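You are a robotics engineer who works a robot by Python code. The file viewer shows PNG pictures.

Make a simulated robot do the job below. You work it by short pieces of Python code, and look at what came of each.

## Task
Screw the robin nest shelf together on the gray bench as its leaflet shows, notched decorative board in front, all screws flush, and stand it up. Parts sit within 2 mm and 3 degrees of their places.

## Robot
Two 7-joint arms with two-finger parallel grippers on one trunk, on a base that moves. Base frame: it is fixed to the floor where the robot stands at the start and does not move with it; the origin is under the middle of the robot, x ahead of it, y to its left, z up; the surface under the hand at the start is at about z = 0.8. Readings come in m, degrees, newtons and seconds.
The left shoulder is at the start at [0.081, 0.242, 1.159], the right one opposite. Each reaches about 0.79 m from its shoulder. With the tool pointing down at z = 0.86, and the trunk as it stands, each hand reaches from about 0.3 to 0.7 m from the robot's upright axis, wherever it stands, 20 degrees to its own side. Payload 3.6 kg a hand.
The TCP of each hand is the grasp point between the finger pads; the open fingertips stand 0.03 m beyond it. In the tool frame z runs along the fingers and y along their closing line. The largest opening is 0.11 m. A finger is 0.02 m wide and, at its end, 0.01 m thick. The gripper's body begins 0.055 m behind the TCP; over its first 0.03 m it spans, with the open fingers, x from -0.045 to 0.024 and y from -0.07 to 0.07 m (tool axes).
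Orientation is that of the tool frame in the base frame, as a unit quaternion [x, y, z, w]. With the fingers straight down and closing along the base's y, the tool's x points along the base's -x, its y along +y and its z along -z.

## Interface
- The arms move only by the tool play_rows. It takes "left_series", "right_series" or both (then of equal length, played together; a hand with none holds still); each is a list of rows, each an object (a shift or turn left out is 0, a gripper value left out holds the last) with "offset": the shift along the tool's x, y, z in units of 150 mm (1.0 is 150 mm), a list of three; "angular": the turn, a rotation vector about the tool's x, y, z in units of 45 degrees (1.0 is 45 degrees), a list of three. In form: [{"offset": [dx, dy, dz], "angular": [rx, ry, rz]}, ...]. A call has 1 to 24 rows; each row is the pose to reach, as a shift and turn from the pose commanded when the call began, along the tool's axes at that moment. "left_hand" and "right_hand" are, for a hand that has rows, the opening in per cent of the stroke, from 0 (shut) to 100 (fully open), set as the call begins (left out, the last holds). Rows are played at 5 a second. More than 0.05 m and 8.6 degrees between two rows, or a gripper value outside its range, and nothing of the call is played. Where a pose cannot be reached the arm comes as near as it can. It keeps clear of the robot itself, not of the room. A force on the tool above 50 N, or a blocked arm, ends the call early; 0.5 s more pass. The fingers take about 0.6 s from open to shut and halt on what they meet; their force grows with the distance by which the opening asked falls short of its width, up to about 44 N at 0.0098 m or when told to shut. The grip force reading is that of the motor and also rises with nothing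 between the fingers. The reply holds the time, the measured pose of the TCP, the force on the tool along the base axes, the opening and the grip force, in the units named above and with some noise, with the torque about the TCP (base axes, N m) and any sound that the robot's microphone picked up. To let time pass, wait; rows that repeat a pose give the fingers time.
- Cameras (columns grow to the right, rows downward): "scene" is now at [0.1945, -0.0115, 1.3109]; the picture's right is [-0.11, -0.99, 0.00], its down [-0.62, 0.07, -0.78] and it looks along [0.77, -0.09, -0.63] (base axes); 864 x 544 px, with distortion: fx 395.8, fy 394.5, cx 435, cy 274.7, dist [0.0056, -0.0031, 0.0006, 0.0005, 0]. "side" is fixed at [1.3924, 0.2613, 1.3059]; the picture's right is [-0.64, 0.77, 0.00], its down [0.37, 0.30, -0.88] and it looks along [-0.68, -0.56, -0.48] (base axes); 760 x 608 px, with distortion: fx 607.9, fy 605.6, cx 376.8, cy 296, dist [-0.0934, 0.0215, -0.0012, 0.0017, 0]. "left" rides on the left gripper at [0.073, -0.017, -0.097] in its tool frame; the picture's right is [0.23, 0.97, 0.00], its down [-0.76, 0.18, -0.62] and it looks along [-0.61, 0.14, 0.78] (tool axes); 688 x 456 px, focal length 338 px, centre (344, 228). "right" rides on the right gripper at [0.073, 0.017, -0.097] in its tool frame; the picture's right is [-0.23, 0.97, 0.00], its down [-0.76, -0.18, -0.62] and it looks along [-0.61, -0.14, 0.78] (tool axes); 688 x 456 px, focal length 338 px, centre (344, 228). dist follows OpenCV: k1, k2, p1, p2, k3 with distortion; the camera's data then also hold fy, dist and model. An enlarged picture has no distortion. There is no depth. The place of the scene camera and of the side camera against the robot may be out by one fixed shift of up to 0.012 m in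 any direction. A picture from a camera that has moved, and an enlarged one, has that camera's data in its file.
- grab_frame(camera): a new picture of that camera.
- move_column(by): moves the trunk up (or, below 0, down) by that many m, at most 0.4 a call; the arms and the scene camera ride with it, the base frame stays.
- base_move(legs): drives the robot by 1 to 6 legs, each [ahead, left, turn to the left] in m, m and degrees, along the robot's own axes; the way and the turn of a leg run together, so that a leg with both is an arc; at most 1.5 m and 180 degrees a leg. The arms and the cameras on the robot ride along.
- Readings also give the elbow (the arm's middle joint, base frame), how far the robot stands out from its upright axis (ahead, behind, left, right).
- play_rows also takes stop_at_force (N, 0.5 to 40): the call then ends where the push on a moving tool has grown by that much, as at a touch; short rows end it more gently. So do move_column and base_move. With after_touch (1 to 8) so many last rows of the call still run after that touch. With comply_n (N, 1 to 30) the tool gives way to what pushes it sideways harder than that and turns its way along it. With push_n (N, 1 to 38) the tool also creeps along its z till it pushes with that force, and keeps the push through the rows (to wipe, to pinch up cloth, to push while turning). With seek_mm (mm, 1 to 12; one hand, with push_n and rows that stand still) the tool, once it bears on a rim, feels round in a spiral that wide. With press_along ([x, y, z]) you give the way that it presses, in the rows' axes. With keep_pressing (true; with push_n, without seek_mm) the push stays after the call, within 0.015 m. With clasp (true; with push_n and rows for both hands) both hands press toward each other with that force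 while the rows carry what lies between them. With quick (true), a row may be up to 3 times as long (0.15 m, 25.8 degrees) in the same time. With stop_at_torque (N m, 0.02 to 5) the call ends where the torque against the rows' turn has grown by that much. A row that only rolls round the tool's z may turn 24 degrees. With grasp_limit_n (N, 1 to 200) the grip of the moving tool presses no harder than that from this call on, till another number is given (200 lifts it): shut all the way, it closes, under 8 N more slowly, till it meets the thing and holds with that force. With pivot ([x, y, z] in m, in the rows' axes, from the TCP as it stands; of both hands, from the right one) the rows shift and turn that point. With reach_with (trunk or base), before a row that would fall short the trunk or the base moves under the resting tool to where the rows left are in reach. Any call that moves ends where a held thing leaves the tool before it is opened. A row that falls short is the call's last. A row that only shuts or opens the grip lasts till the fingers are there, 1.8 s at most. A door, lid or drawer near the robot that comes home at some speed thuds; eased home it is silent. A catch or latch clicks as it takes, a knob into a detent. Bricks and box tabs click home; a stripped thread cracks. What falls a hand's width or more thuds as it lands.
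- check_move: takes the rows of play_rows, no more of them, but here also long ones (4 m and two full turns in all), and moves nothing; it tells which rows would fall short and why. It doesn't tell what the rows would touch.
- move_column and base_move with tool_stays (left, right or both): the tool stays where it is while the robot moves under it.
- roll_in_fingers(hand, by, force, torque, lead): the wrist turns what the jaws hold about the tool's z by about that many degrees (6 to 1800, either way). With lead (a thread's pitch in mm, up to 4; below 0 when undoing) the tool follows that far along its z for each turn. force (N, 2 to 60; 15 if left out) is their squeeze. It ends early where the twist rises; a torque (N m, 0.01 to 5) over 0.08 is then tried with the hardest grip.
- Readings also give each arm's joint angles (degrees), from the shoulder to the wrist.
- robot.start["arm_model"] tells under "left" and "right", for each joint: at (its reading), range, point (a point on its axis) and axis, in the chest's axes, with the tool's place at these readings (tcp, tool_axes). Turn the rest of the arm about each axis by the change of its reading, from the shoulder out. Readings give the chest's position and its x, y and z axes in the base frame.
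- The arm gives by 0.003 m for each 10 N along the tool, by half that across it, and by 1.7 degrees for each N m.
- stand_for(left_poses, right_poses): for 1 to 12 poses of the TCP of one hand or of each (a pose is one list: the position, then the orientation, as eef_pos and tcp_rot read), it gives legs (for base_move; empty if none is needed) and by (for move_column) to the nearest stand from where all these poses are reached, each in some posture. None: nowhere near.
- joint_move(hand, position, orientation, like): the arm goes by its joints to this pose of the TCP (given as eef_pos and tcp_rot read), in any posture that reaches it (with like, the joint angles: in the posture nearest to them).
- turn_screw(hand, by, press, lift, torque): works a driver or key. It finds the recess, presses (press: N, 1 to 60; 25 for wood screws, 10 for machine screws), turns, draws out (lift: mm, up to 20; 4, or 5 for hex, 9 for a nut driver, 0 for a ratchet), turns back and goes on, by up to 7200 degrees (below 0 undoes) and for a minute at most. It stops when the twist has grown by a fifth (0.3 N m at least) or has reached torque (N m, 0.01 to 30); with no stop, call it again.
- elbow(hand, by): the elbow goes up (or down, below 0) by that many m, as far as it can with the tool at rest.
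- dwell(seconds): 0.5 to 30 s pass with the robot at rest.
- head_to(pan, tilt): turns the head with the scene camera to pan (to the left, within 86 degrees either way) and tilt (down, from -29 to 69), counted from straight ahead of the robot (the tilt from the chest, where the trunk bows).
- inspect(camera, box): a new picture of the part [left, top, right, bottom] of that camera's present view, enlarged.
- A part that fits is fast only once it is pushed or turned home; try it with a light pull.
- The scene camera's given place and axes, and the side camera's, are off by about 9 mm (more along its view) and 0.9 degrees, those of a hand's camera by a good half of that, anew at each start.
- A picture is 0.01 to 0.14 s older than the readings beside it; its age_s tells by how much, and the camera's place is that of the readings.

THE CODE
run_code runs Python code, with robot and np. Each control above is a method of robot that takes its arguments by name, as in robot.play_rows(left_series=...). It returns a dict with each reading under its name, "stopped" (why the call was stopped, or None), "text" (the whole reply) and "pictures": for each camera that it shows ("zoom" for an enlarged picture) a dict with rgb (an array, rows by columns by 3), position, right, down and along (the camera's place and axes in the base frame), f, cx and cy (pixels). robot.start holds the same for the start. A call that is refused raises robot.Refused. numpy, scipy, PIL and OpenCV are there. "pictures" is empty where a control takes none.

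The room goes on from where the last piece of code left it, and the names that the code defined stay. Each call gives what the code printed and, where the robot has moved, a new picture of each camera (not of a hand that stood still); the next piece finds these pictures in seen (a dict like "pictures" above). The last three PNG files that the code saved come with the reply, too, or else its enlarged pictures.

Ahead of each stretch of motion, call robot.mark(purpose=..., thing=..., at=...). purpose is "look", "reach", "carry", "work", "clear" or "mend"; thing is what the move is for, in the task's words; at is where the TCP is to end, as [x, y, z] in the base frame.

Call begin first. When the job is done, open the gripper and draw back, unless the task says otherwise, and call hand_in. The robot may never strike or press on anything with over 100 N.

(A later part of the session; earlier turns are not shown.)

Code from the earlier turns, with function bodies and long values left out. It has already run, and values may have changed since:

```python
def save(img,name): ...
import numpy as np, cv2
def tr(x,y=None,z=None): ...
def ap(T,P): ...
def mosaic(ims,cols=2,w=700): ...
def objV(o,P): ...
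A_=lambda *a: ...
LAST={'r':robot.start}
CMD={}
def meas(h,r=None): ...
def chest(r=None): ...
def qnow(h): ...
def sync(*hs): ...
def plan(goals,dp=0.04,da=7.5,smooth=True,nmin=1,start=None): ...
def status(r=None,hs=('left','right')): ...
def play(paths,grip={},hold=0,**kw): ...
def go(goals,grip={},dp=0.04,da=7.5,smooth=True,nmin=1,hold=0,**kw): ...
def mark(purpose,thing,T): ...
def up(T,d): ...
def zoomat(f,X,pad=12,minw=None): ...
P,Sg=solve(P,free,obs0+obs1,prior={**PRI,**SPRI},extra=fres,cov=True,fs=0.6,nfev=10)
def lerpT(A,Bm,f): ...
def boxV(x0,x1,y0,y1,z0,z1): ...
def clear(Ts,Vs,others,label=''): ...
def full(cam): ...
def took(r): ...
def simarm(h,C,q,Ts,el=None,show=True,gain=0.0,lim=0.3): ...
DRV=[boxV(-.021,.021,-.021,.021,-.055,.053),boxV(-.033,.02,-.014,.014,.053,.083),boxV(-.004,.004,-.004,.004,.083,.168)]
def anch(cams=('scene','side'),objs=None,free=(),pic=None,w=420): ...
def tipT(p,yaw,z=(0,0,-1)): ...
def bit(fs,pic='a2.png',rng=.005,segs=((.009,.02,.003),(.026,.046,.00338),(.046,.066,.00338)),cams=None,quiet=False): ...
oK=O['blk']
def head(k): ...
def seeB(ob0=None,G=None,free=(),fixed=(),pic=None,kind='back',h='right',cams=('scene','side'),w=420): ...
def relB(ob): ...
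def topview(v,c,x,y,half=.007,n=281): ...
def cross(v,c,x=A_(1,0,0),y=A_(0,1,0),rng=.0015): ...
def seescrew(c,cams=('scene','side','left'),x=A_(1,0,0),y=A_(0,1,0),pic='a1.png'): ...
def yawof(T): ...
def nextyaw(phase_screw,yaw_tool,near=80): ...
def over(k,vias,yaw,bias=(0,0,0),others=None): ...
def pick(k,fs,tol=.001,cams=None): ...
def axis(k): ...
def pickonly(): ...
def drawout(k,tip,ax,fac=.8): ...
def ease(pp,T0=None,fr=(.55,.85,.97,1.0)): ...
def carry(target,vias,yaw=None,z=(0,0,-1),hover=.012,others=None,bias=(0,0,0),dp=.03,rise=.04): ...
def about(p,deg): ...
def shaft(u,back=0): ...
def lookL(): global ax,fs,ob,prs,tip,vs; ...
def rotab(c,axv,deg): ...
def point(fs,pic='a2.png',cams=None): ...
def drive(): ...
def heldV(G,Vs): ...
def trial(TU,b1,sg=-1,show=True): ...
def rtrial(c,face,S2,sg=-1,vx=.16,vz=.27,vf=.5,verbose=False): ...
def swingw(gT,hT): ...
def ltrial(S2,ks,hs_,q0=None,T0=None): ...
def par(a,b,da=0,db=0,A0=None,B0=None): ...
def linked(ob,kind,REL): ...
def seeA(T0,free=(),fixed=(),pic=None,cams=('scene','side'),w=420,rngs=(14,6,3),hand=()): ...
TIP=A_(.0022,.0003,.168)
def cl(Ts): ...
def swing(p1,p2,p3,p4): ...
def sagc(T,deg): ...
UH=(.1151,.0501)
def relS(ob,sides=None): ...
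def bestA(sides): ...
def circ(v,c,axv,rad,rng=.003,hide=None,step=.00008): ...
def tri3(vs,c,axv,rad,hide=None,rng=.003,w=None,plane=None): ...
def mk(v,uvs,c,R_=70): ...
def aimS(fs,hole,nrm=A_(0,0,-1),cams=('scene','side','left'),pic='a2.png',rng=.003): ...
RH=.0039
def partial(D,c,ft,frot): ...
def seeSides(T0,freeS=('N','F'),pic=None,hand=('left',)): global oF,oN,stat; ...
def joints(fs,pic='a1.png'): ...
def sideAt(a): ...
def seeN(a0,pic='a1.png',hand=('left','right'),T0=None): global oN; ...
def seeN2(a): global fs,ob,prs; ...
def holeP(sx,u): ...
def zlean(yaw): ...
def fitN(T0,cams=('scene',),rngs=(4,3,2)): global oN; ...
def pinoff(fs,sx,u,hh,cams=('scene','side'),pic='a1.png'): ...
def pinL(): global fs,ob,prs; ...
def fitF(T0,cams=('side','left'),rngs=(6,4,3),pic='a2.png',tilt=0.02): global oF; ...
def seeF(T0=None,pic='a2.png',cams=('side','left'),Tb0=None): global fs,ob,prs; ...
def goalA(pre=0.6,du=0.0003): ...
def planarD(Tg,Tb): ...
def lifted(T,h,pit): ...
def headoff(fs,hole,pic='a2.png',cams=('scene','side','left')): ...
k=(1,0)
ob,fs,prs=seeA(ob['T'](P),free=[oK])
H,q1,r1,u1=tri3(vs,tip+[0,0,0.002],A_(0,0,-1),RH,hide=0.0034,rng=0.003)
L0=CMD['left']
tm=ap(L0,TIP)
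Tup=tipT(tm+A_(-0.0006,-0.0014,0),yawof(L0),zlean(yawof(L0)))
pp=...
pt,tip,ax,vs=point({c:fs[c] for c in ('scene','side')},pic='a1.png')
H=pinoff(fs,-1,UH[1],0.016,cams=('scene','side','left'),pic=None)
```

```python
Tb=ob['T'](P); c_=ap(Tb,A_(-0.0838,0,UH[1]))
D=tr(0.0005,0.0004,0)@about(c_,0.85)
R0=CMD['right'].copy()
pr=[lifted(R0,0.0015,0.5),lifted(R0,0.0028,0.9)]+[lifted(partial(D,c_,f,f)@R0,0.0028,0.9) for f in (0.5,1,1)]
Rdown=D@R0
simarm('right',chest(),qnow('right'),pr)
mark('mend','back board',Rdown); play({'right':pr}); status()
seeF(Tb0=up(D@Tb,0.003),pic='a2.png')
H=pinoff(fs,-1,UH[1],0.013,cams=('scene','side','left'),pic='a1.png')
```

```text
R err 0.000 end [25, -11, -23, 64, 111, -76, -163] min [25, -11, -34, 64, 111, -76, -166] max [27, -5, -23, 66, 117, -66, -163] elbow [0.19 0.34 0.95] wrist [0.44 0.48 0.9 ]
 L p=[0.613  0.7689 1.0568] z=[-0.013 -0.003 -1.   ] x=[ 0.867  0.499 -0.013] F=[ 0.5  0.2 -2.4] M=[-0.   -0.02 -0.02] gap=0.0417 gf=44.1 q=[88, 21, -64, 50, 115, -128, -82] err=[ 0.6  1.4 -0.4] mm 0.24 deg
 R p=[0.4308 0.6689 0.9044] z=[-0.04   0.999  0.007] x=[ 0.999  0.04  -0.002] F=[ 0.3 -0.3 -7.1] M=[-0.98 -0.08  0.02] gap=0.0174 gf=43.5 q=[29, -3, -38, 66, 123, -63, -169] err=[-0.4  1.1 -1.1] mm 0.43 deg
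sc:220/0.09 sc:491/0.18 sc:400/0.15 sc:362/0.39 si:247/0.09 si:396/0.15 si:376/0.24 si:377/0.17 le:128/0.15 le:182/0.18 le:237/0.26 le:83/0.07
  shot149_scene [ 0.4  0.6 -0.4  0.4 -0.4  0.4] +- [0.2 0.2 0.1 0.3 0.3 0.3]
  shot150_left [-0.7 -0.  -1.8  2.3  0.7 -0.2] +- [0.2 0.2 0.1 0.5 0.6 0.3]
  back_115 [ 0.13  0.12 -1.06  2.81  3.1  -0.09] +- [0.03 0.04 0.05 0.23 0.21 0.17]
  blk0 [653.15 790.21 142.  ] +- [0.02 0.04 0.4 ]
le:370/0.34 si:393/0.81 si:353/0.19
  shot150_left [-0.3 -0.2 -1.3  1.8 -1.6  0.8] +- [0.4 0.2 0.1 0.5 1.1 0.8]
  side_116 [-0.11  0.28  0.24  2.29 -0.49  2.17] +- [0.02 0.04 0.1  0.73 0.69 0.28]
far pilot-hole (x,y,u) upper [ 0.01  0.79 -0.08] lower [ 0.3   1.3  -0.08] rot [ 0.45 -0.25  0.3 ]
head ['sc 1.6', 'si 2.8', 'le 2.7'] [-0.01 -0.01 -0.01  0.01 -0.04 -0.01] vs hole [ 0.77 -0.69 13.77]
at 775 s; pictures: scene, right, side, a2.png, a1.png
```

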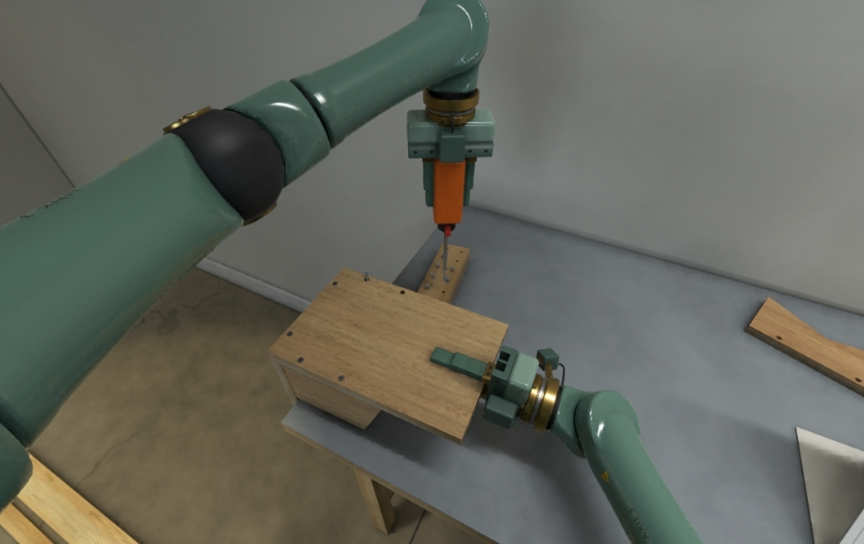

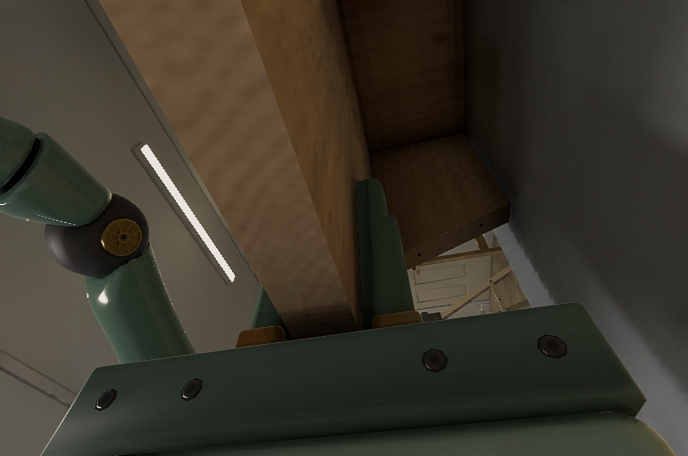

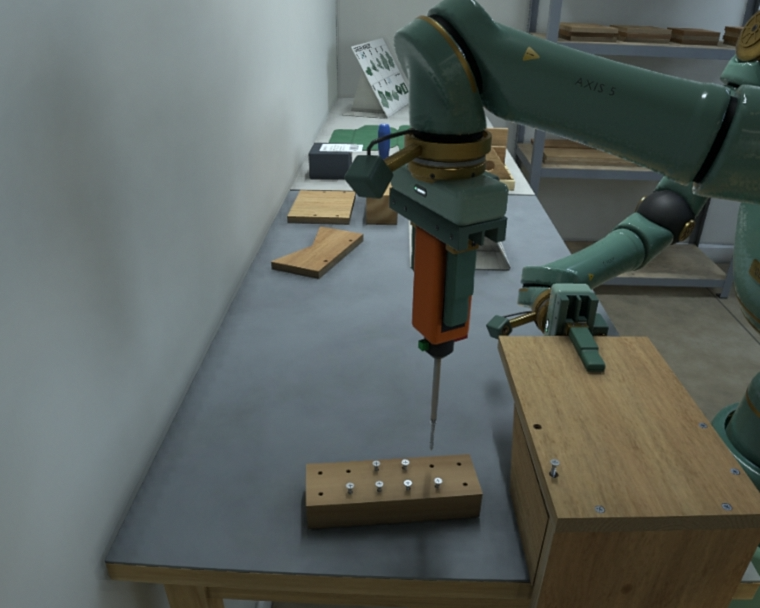

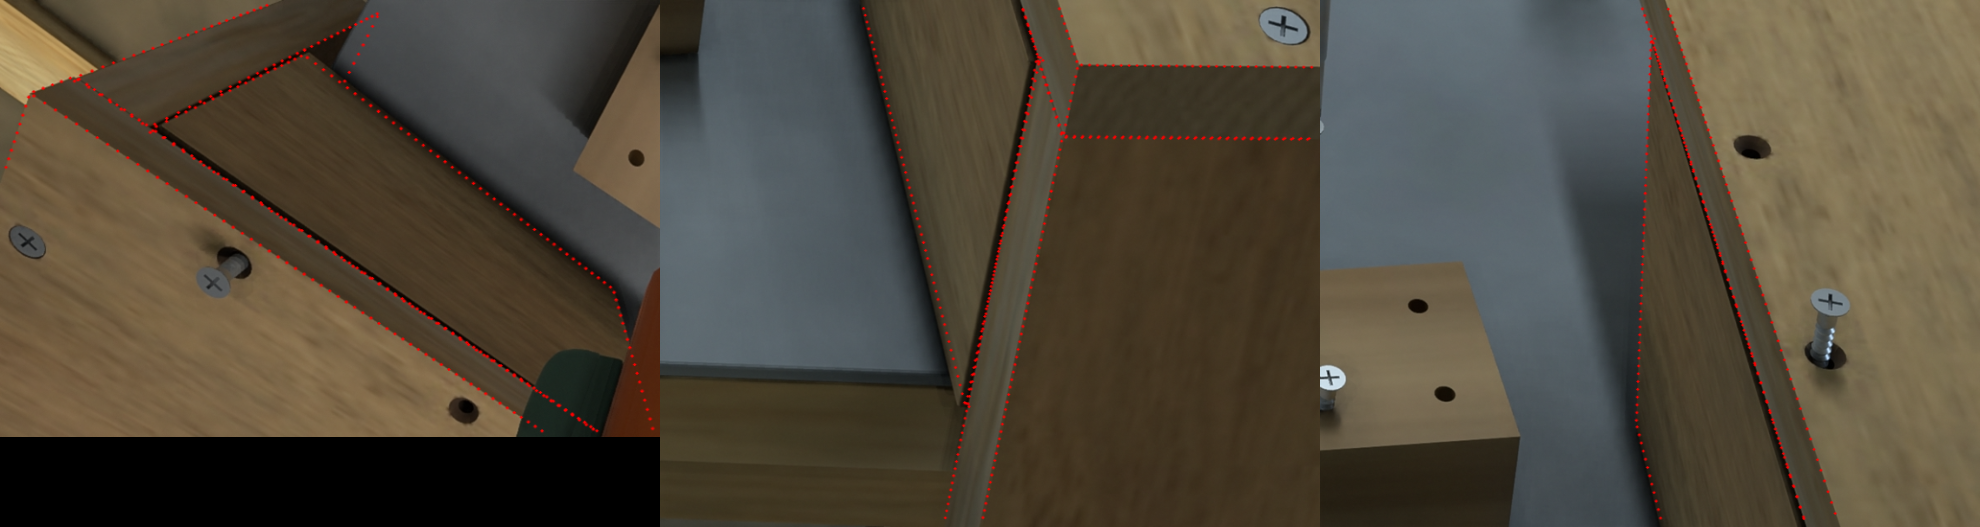

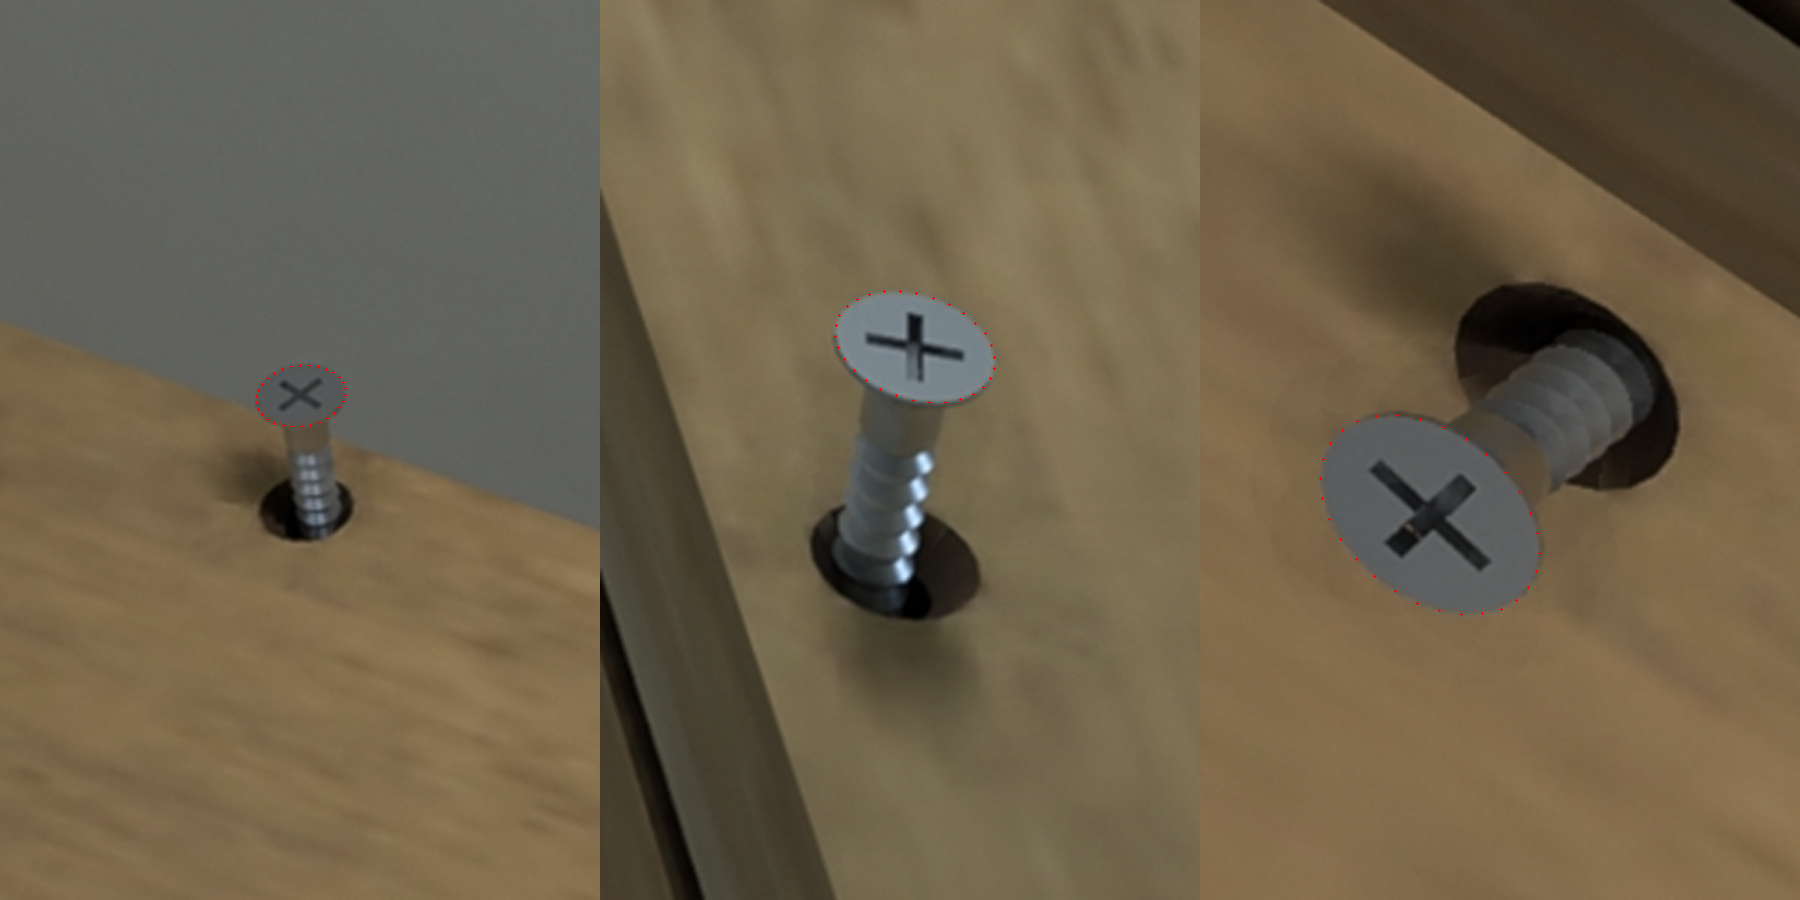

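```python
Tb=ob['T'](P); c_=ap(Tb,A_(-0.0838,0,UH[1]))
D2=tr(0.0006,-0.0004,0)@about(c_,0.1)
Rd2=D2@Rdown
pr=[lifted(partial(D2,c_,0.6,0.6)@Rdown,0.0028,0.9),lifted(Rd2,0.0025,0.9),lifted(Rd2,0.002,0.7),lifted(Rd2,0.0012,0.45),lifted(Rd2,0.0005,0.2),Rd2]
hole=ap(D2,holeP(-1,UH[0])); hole[2]=0.9108
oth={'back':[objV(ob,P)],'pin':[boxV(0.506,0.515,0.855,0.864,0.91,0.927)]}
pl=carry(hole,[A_(0.585,0.772,0.965),A_(0.53,0.79,0.968)],yaw=30,z=zlean(30),hover=0.0055,others=oth,rise=0.045,bias=(0.0015,0,0))
simarm('left',chest(),qnow('left'),pl)
pl,pr=par(pl,pr)
mark('carry','screw',pl[-1]); play({'left':pl,'right':pr}); status()
seeF(Tb0=up(D2@Tb,-0.0015),pic='a1.png')
H=pinoff(fs,-1,UH[1],0.0158,cams=('scene','side','left'),pic=None)
hole=holeP(-1,UH[0])
pt,O_,H,ax=aimS({c:fs[c] for c in ('scene','side')},hole); print('point-hole',((pt-O_)*1e3).round(2),'head-hole',((H-O_)*1e3).round(2),ax)
```

```text
clear screw 10 {'back': '-3@9', 'pin': '56@9'}
clear  10 {'back': '39@9', 'pin': '61@9'}
L err 0.000 end [97, 43, -77, 86, 138, -130, -63] min [89, 21, -77, 49, 117, -138, -81] max [97, 43, -65, 86, 139, -129, -62] elbow [0.28 0.95 1.24] wrist [0.52 0.8  1.31]
 L p=[0.5163 0.7955 1.12  ] z=[-0.012 -0.005 -1.   ] x=[ 0.867  0.499 -0.013] F=[-0.5 -0.7 -4. ] M=[ 0.02 -0.02  0.01] gap=0.0417 gf=43.8 q=[93, 42, -70, 86, 139, -138, -58] err=[0.6 1.  0.3] mm 0.15 deg
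 R p=[0.4318 0.668  0.9034] z=[-0.043  0.999  0.003] x=[0.999 0.043 0.   ] F=[-0.1 -0.7 -2.5] M=[-0.62 -0.04  0.02] gap=0.0174 gf=43.8 q=[29, -3, -38, 65, 123, -63, -169] err=[-0.3  0.7  0.7] mm 0.93 deg
sc:223/0.07 sc:492/0.18 sc:399/0.16 sc:359/0.46 si:248/0.09 si:397/0.16 si:363/0.18 si:359/0.23 le:128/0.04 le:199/0.11 le:97/0.11 le:58/0.06
  shot138_scene [ 0.2  0.5 -0.5  0.3 -0.2  0.2] +- [0.2 0.2 0.1 0.3 0.3 0.3]
  shot151_left [ 0.8 -0.5 -0.9  0.3  2.3 -0.9] +- [0.3 0.3 0.2 0.9 0.7 0.3]
  back_117 [-0.53 -0.01 -0.44 -5.08 -2.93  0.64] +- [0.03 0.04 0.05 0.24 0.24 0.17]
  blk0 [653.16 790.21 142.45] +- [0.02 0.03 0.42]
le:246/0.18 si:422/0.48 si:343/0.12
  shot151_left [ 0.8 -0.6 -0.4  1.1  1.5 -0.3] +- [0.7 0.5 0.8 1.6 1.4 0.9]
  side_118 [ 0.44  0.63 -0.38  0.94  2.73 -2.29] +- [0.05 0.18 0.16 0.88 0.59 0.32]
far pilot-hole (x,y,u) upper [-0.35 -0.65 -1.05] lower [-0.37 -0.55 -1.05] rot [ 0.1   0.02 -0.01]
head ['sc 2.1', 'si 2.2', 'le 2.6'] [ 0.   -0.02  0.    0.02 -0.07 -0.02] vs hole [ 0.58 -0.67 16.01]
  tip [0.5139 0.7947 0.952 ] vs cmd [-1.87  0.51  0.37] axis [-0.002 -0.002 -1.   ]
  head ['sc 2.2', 'si 2.4', 'le 3.9'] [-0.08  0.05 -0.06 -0.05 -0.05  0.05] vs shaft [0.25 0.22 0.06] 
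  hole ['sc 2.6', 'si 3.0', 'le 2.7'] [-0.04 -0.   -0.02  0.   -0.06 -0.06  0.01] vs model [-0.01  0.04 -0.01]
point-hole [0.94 0.89 6.09] head-hole [ 0.97  0.89 44.04] [-0.0009  0.0001 -1.    ]
at 777 s; pictures: scene, left, side, a1.png, a2.png
```

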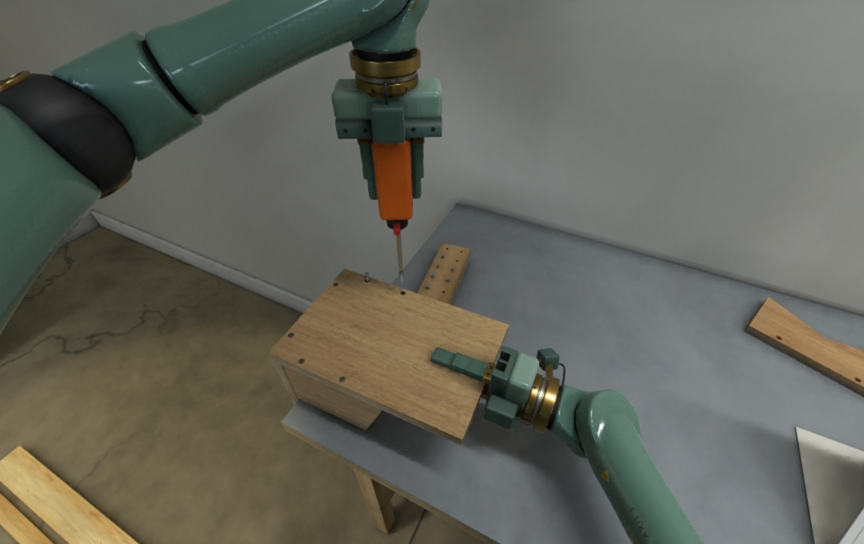

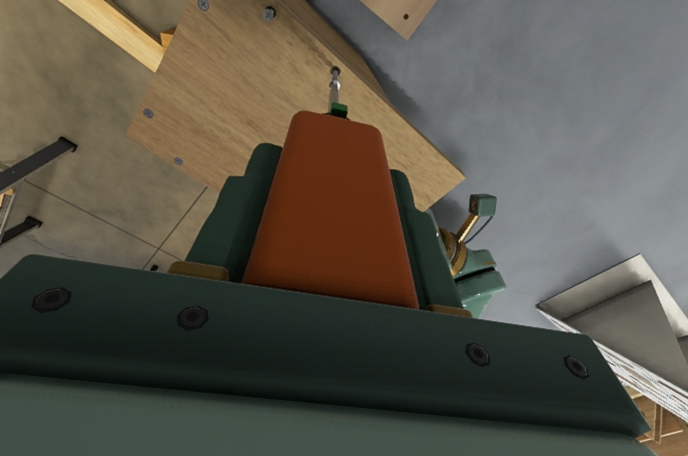

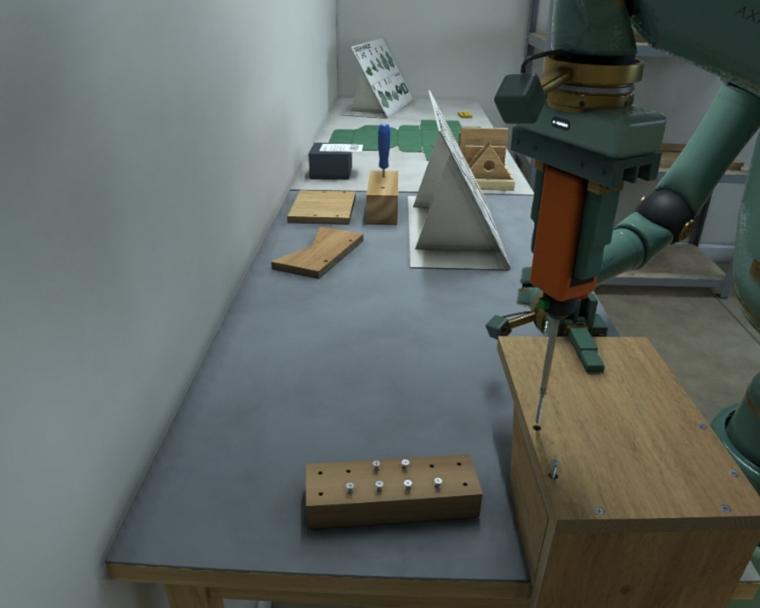

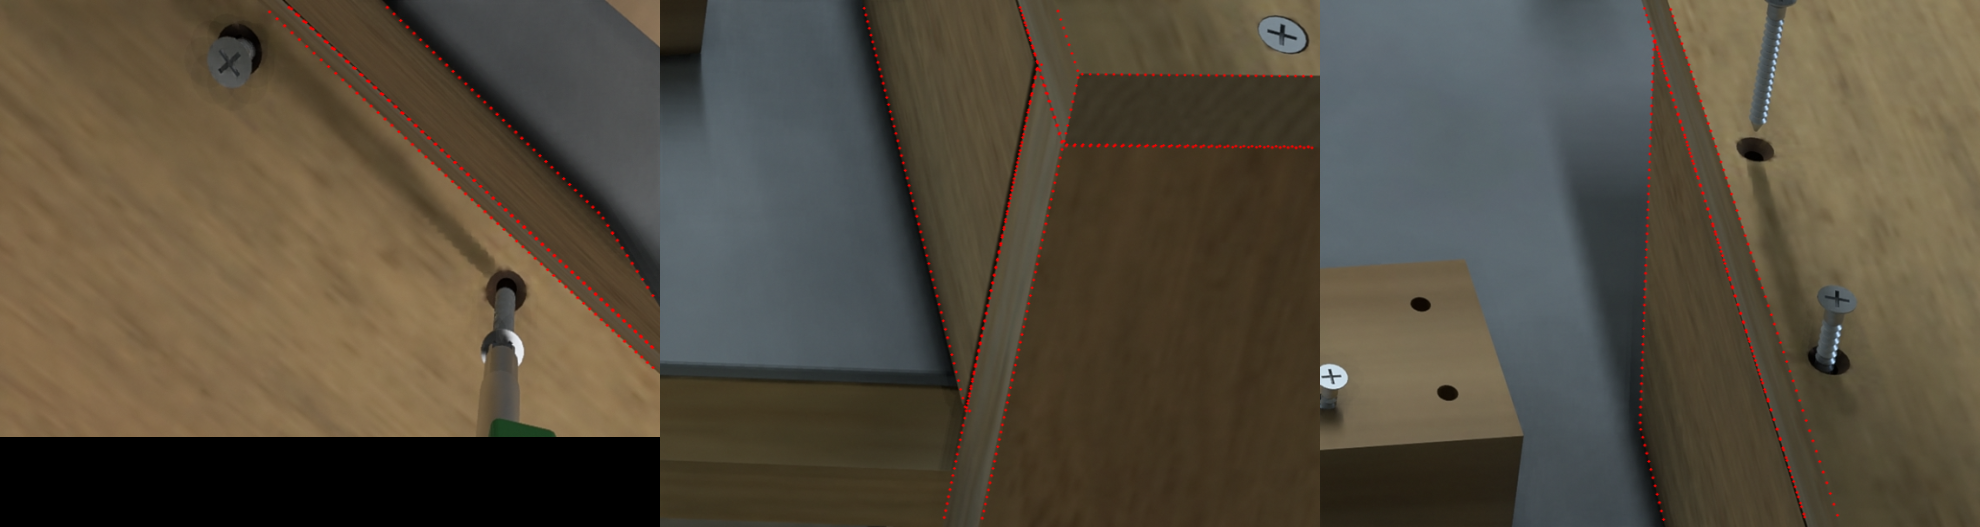

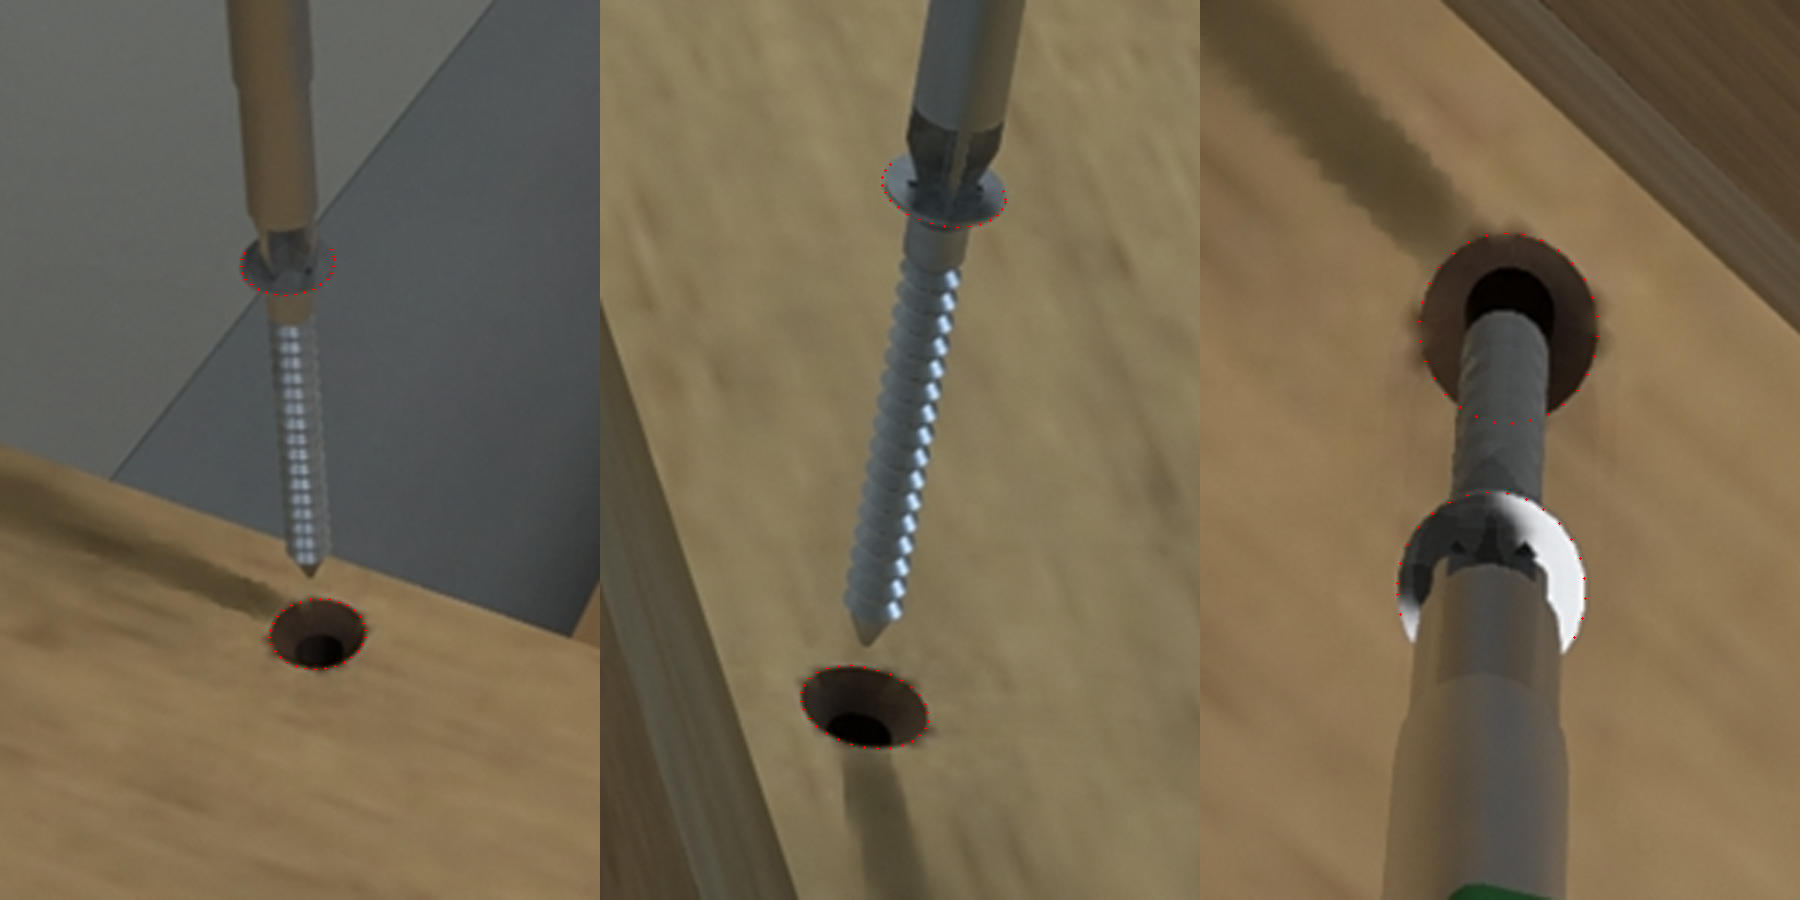

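```python
g=tr(-0.0003,-0.0008,-0.001)@CMD['left']; mark('work','screw',g); go({'left':g})
status(hs=['left'])
drive()
seeF(pic='a1.png')
H=pinoff(fs,-1,UH[1],0.0158,cams=('scene','side','left'),pic=None)
hole=holeP(-1,UH[0])
vs=[zoomat(fs[c],np.array([hole,hole+[0,0,0.004]]),pad=10) for c in ('scene','side','left')]
save(np.hstack([mk(v,[],hole,70) for v in vs]),'a2.png')
```

```text
L p=[0.5148 0.7954 1.1207] z=[-0.012 -0.005 -1.   ] x=[ 0.867  0.499 -0.013] F=[ 0.7 -0.3 -2.8] M=[-0.    0.01  0.02] gap=0.0417 gf=43.5 q=[93, 42, -70, 86, 139, -138, -58] err=[-0.7  1.8  2. ] mm 0.15 deg
STOPPED: the driver has come to a stand: the screw is home, or wants a harder push
  > turned: 0.0
took 32.39999999999998
 L p=[0.5145 0.7927 1.0785] z=[-0.006 -0.003 -1.   ] x=[ 0.85   0.527 -0.006] F=[-0.   0.3 -3.4] M=[ 0.08  0.06 -0.01] gap=0.0417 gf=43.6 q=[87, 43, -69, 88, 131, -132, -60] err=[ -0.9  -1.  -40.2] mm 1.83 deg
 R p=[0.4321 0.668  0.9034] z=[-0.038  0.999  0.001] x=[ 0.999  0.038 -0.001] F=[ 0.2 -1.2 -3.6] M=[-0.68 -0.1  -0.03] gap=0.0174 gf=43.9 q=[29, -3, -38, 65, 123, -63, -169] err=[-0.   0.7  0.7] mm 0.95 deg
sc:221/0.07 sc:488/0.19 sc:396/0.16 sc:360/0.47 si:246/0.08 si:383/0.15 si:352/0.21 si:362/0.21 le:125/0.05 le:213/0.11 le:87/0.12 le:61/0.06
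  shot126_scene [ 0.2  0.4 -0.4  0.2 -0.2  0.4] +- [0.2 0.2 0.1 0.3 0.3 0.3]
  shot152_left [-0.1 -0.7 -1.3  1.7  1.7 -0.8] +- [0.2 0.3 0.1 0.9 0.7 0.3]
  back_119 [ 0.29  0.09  0.02 -0.35  0.4  -6.27] +- [0.03 0.05 0.05 0.24 0.24 0.17]
  blk0 [653.16 790.22 142.19] +- [0.02 0.03 0.39]
le:237/0.20 si:353/0.69 si:325/0.24
  shot152_left [ 0.2 -0.9 -1.6  1.4  0.  -1.3] +- [0.6 0.5 0.7 1.7 1.5 0.9]
  side_120 [ 0.56  5.1  -0.16  0.93 -3.99 -7.05] +- [0.06 0.27 0.16 0.95 0.89 0.45]
far pilot-hole (x,y,u) upper [-0.24 -0.5  -6.54] lower [-0.31 -0.46 -6.54] rot [0.03 0.06 0.24]
head ['sc 2.1', 'si 2.1', 'le 3.2'] [-0.05 -0.02 -0.03  0.02 -0.13  0.  ] vs hole [ 1.34 -0.24 16.08]
at 810 s; pictures: scene, left, side, a1.png, a2.png
```

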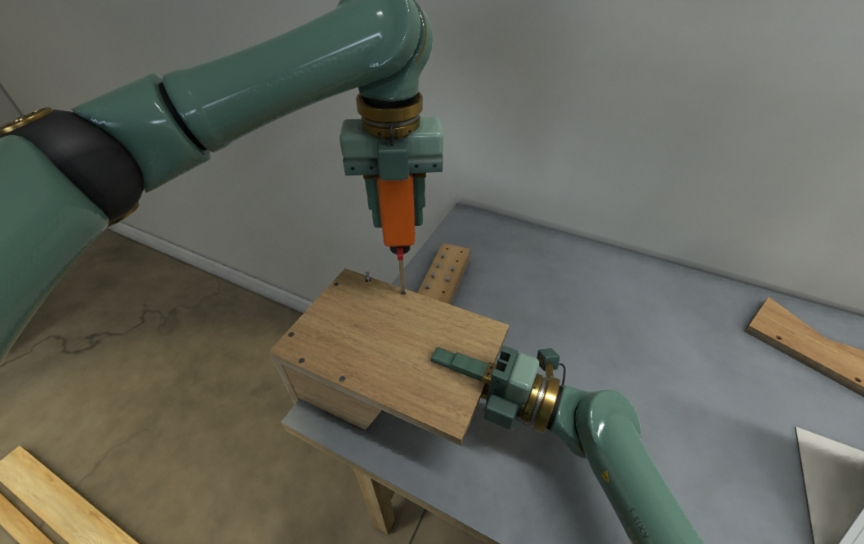

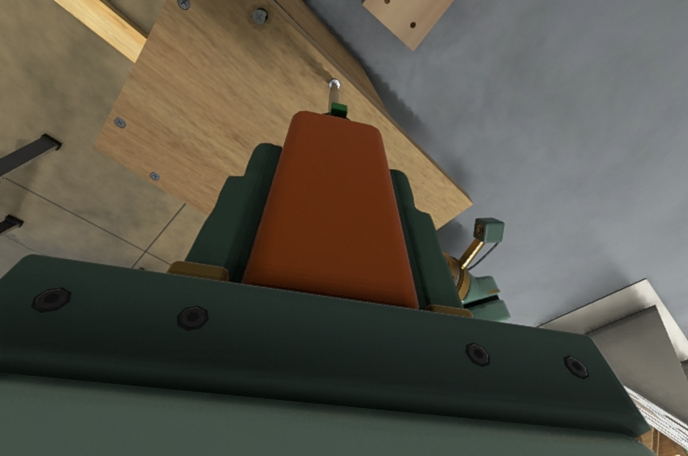

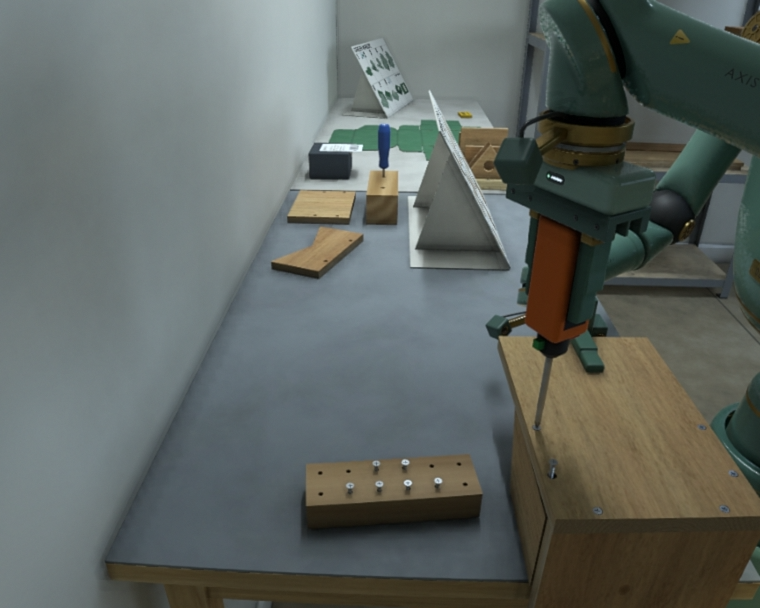

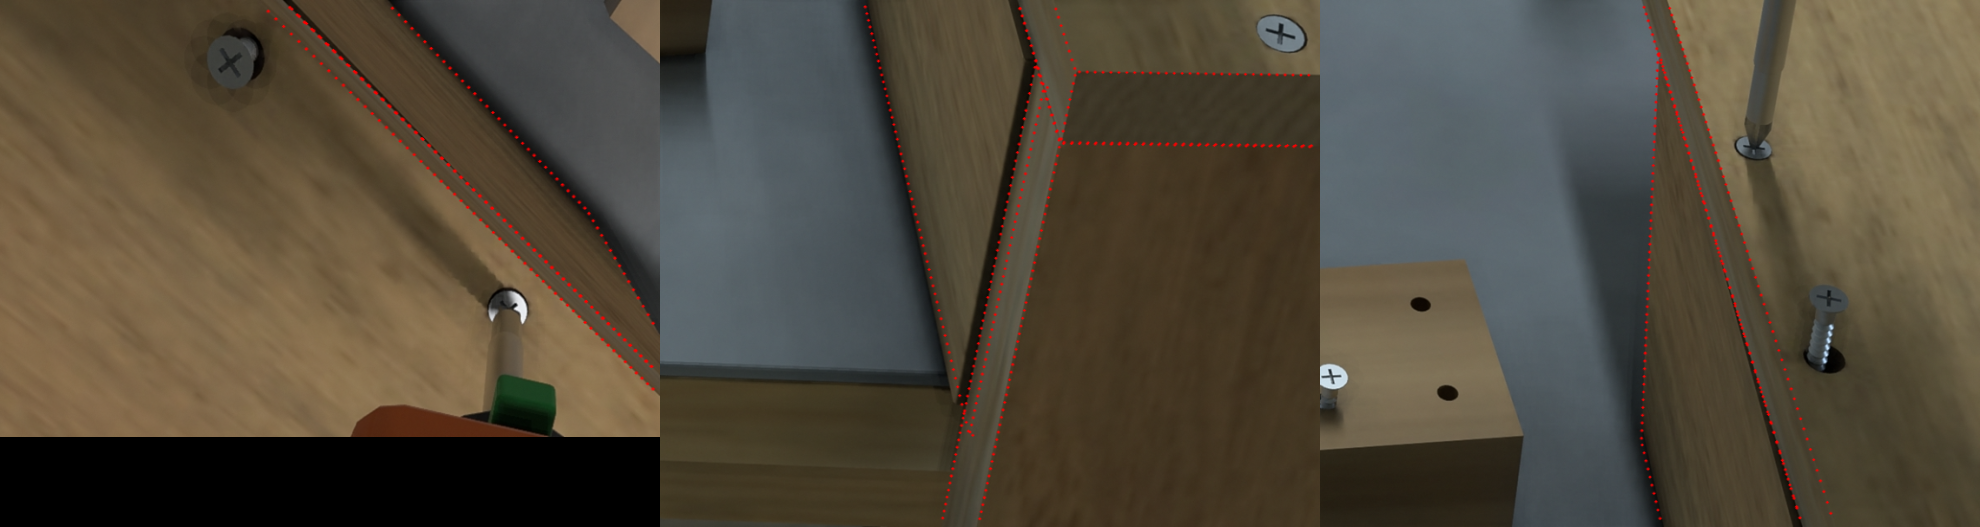

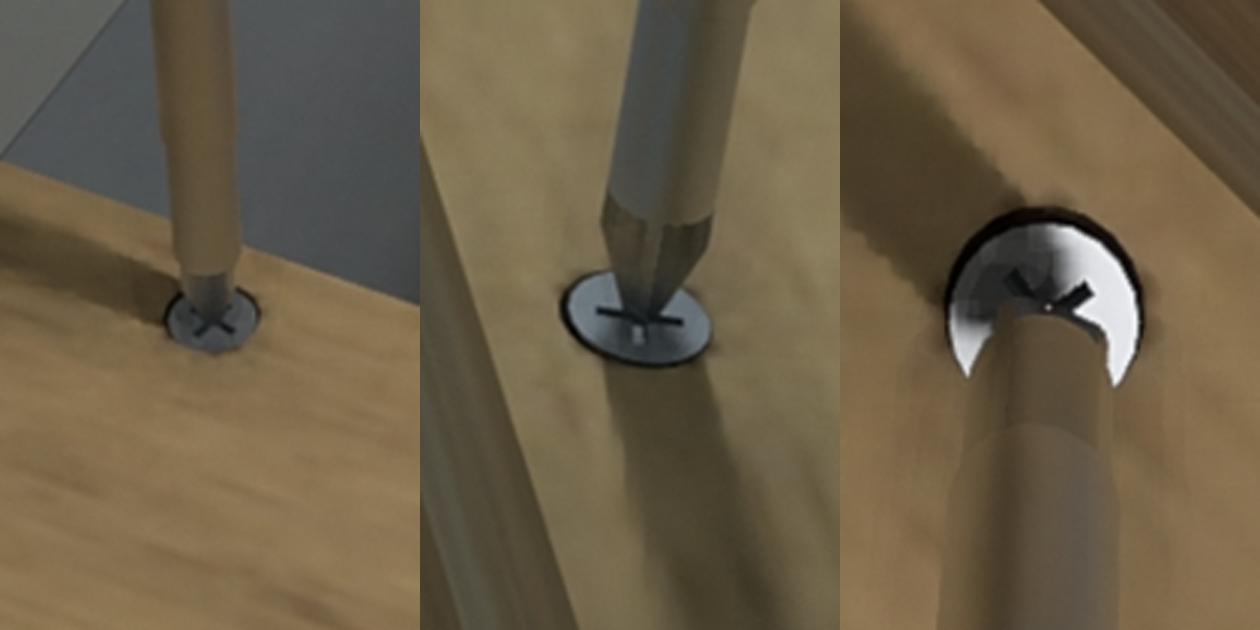

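```python
H=pinoff(fs,-1,UH[1],0.0158,cams=('scene','side','left'),pic=None)
L0=CMD['left']; t0_=ap(L0,TIP)
g=tipT(H+[0.0018,-0.0003,0.0055],30,zlean(30))
w=[up(L0,0.018),tipT(A_(H[0]+0.002,H[1]-0.025,0.943),30,zlean(30)),up(g,0.009),g]
pp=[up(L0,0.005)]+ease(plan({'left':w},dp=0.025,start={'left':up(L0,0.005)})['left'])
clear(pp,DRV,{'pin':[boxV(H[0]-0.004,H[0]+0.004,H[1]-0.004,H[1]+0.004,0.91,H[2])]})
mark('reach','screw',g); play({'left':pp}); status(hs=['left'])
ob,fs,prs=seeA(ob['T'](P),free=[oK])
H=pinoff(fs,-1,UH[1],0.0158,pic=None)
tip,ax,vs=bit(fs,pic='a1.png'); print('to head',((H-tip)*1e3).round(2))
```

```text
head ['sc 2.1', 'si 2.1', 'le 3.2'] [-0.04 -0.03 -0.01  0.03 -0.15  0.01] vs hole [ 1.34 -0.26 16.1 ]
clear  8 {'pin': '5@7'}
 L p=[0.5142 0.8587 1.0985] z=[-0.011 -0.018 -1.   ] x=[ 0.866  0.5   -0.018] F=[-0.3  0.5 -3.9] M=[-0.01 -0.    0.01] gap=0.0417 gf=43.7 q=[88, 49, -66, 84, 134, -136, -69] err=[-0.3  0.4 -1.8] mm 0.62 deg
sc:221/0.07 sc:484/0.19 sc:400/0.16 sc:362/0.49 si:246/0.08 si:387/0.12 si:365/0.18 si:381/0.17
  shot153_scene [ 0.1  0.4 -0.4  0.2 -0.1  0.2] +- [0.2 0.3 0.1 0.3 0.3 0.3]
  back_121 [-0.03 -0.09 -0.    0.94 -0.16  0.32] +- [0.03 0.05 0.05 0.25 0.23 0.18]
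  blk0 [653.16 790.22 142.31] +- [0.02 0.04 0.48]
head ['sc 1.9', 'si 2.5'] [-0.02  0.01 -0.02 -0.01] vs hole [ 1.32 -0.32 16.12]
  bit scene [np.float64(2.38), np.float64(2.4), np.float64(2.44)] q 4.0 [-0.64  0.77 -0.01]
  bit side [np.float64(-2.68), np.float64(-2.88), np.float64(-3.04)] q 4.2 [ 0.95 -0.32 -0.  ]
  tip [0.512  0.8575 0.9305] vs cmd [-2.55 -0.42 -1.75] axis [-0.003 -0.015 -1.   ]
to head [ 0.67  0.58 -3.63]
at 812 s; pictures: scene, left, side, a1.png
```

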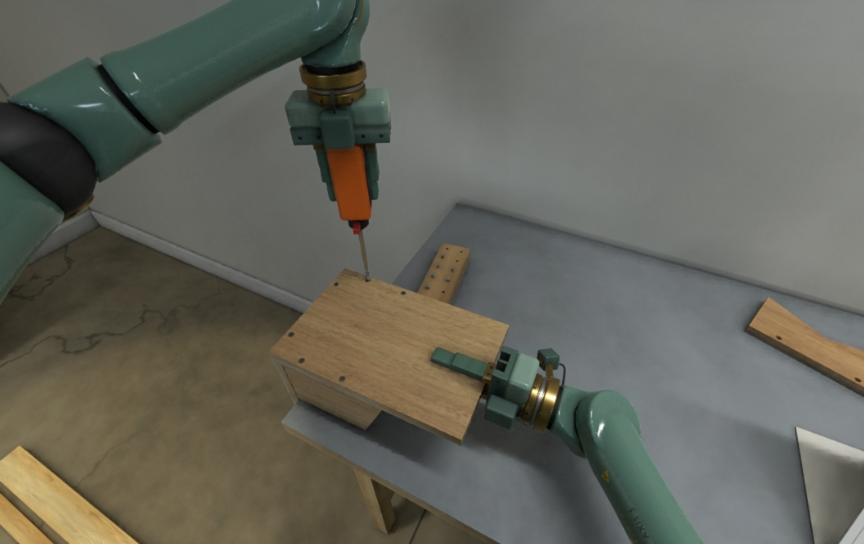

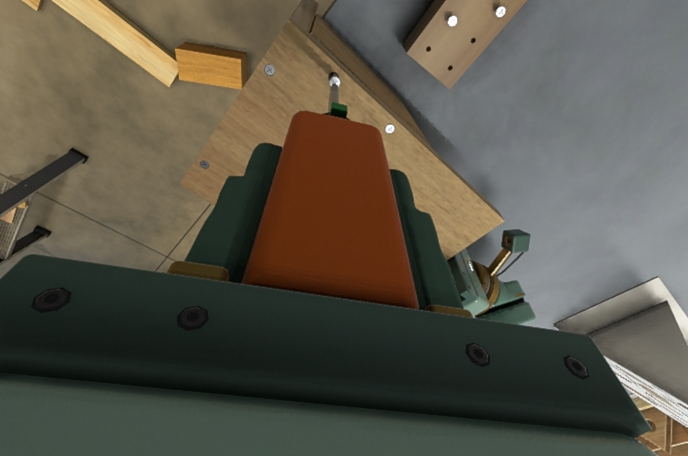

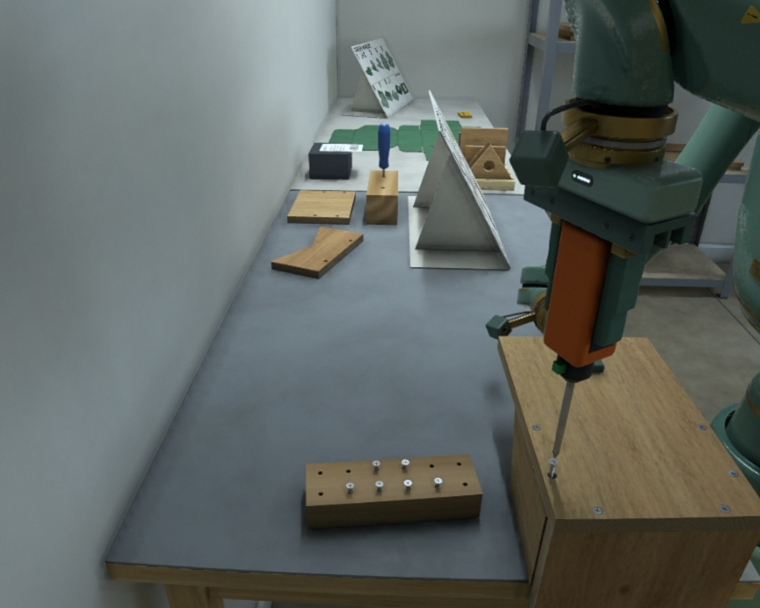

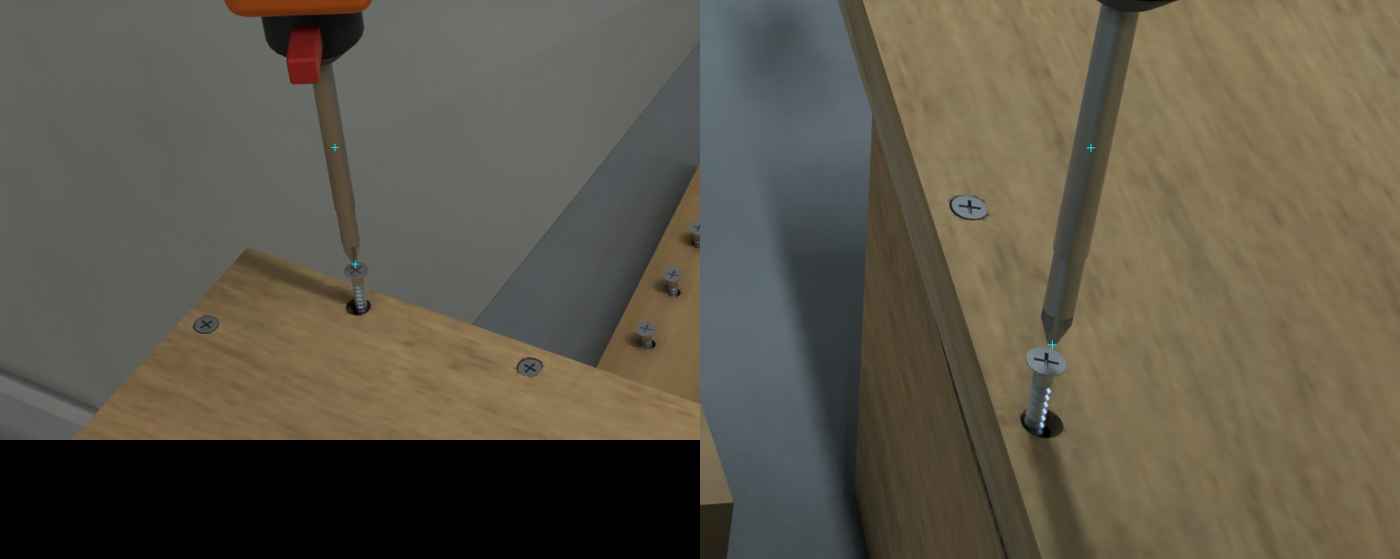

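```python
def finish():
    t0=LAST['r']['time_s']; y0=yawof(meas('left'))
    mark('work','screw',CMD['left']@tr(0,0,0.02))
    r=took(robot.turn_screw(hand='left',by=7200,press=25,lift=4)); print('took',r['time_s']-t0,'turned',yawof(meas('left'))-y0); status(); sync('left')
finish()
ob,fs,prs=seeA(ob['T'](P),free=[oK],hand=['left']); fs['left']=full('left')
hole=holeP(-1,UH[1])
vs=[zoomat(fs[c],np.array([hole,hole+[0,0,0.004]]),pad=10) for c in ('scene','side','left')]
save(np.hstack([mk(v,[],hole,70) for v in vs]),'a2.png')
Tb=ob['T'](P)
zs=[zoomat(fs['side'],ap(Tb,np.array([A_(-0.0925,0,0.18),A_(-0.0925,0.02,0.06)])),pad=3),zoomat(fs['side'],ap(Tb,np.array([A_(-0.0925,0,0.0),A_(-0.0925,0.1,0.03)])),pad=3)]
save(mosaic([z['rgb'] for z in zs],2,900),'a1.png')
```

```text
STOPPED: the driver has come to a stand: the screw is home, or wants a harder push
  > turned: 0.0
took 28.800000000000068 turned 2.3395792148403167
 L p=[0.5144 0.8594 1.0767] z=[-0.016 -0.015 -1.   ] x=[ 0.844  0.535 -0.022] F=[ 0.8 -0.3 -3.4] M=[-0.02  0.02 -0.01] gap=0.0417 gf=43.9 q=[85, 49, -66, 84, 131, -133, -69] err=[ -0.1   1.1 -23.6] mm 2.42 deg
 R p=[0.432  0.6677 0.9035] z=[-0.038  0.999  0.003] x=[ 0.999  0.038 -0.001] F=[-1.4 -1.1 -3.6] M=[-0.67 -0.04  0.01] gap=0.0174 gf=44.3 q=[29, -3, -38, 65, 123, -63, -169] err=[-0.2  0.4  0.8] mm 1.03 deg
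sc:221/0.08 sc:488/0.18 sc:397/0.17 sc:360/0.51 si:247/0.07 si:389/0.13 si:371/0.21 si:370/0.21 le:181/0.04 le:301/0.18 le:233/0.26 le:76/0.53
  shot154_scene [ 0.1  0.2 -0.5  0.  -0.   0.1] +- [0.2 0.2 0.1 0.3 0.3 0.3]
  shot155_left [ 1.3 -0.5 -1.  -0.4  1.  -1. ] +- [0.2 0.2 0.1 0.7 0.5 0.2]
  back_122 [ 0.28 -0.22  0.01 -1.53 -0.12 -0.52] +- [0.03 0.04 0.05 0.24 0.23 0.17]
  blk0 [653.15 790.22 142.33] +- [0.02 0.03 0.4 ]
at 841 s; pictures: scene, left, side, a2.png, a1.png
```

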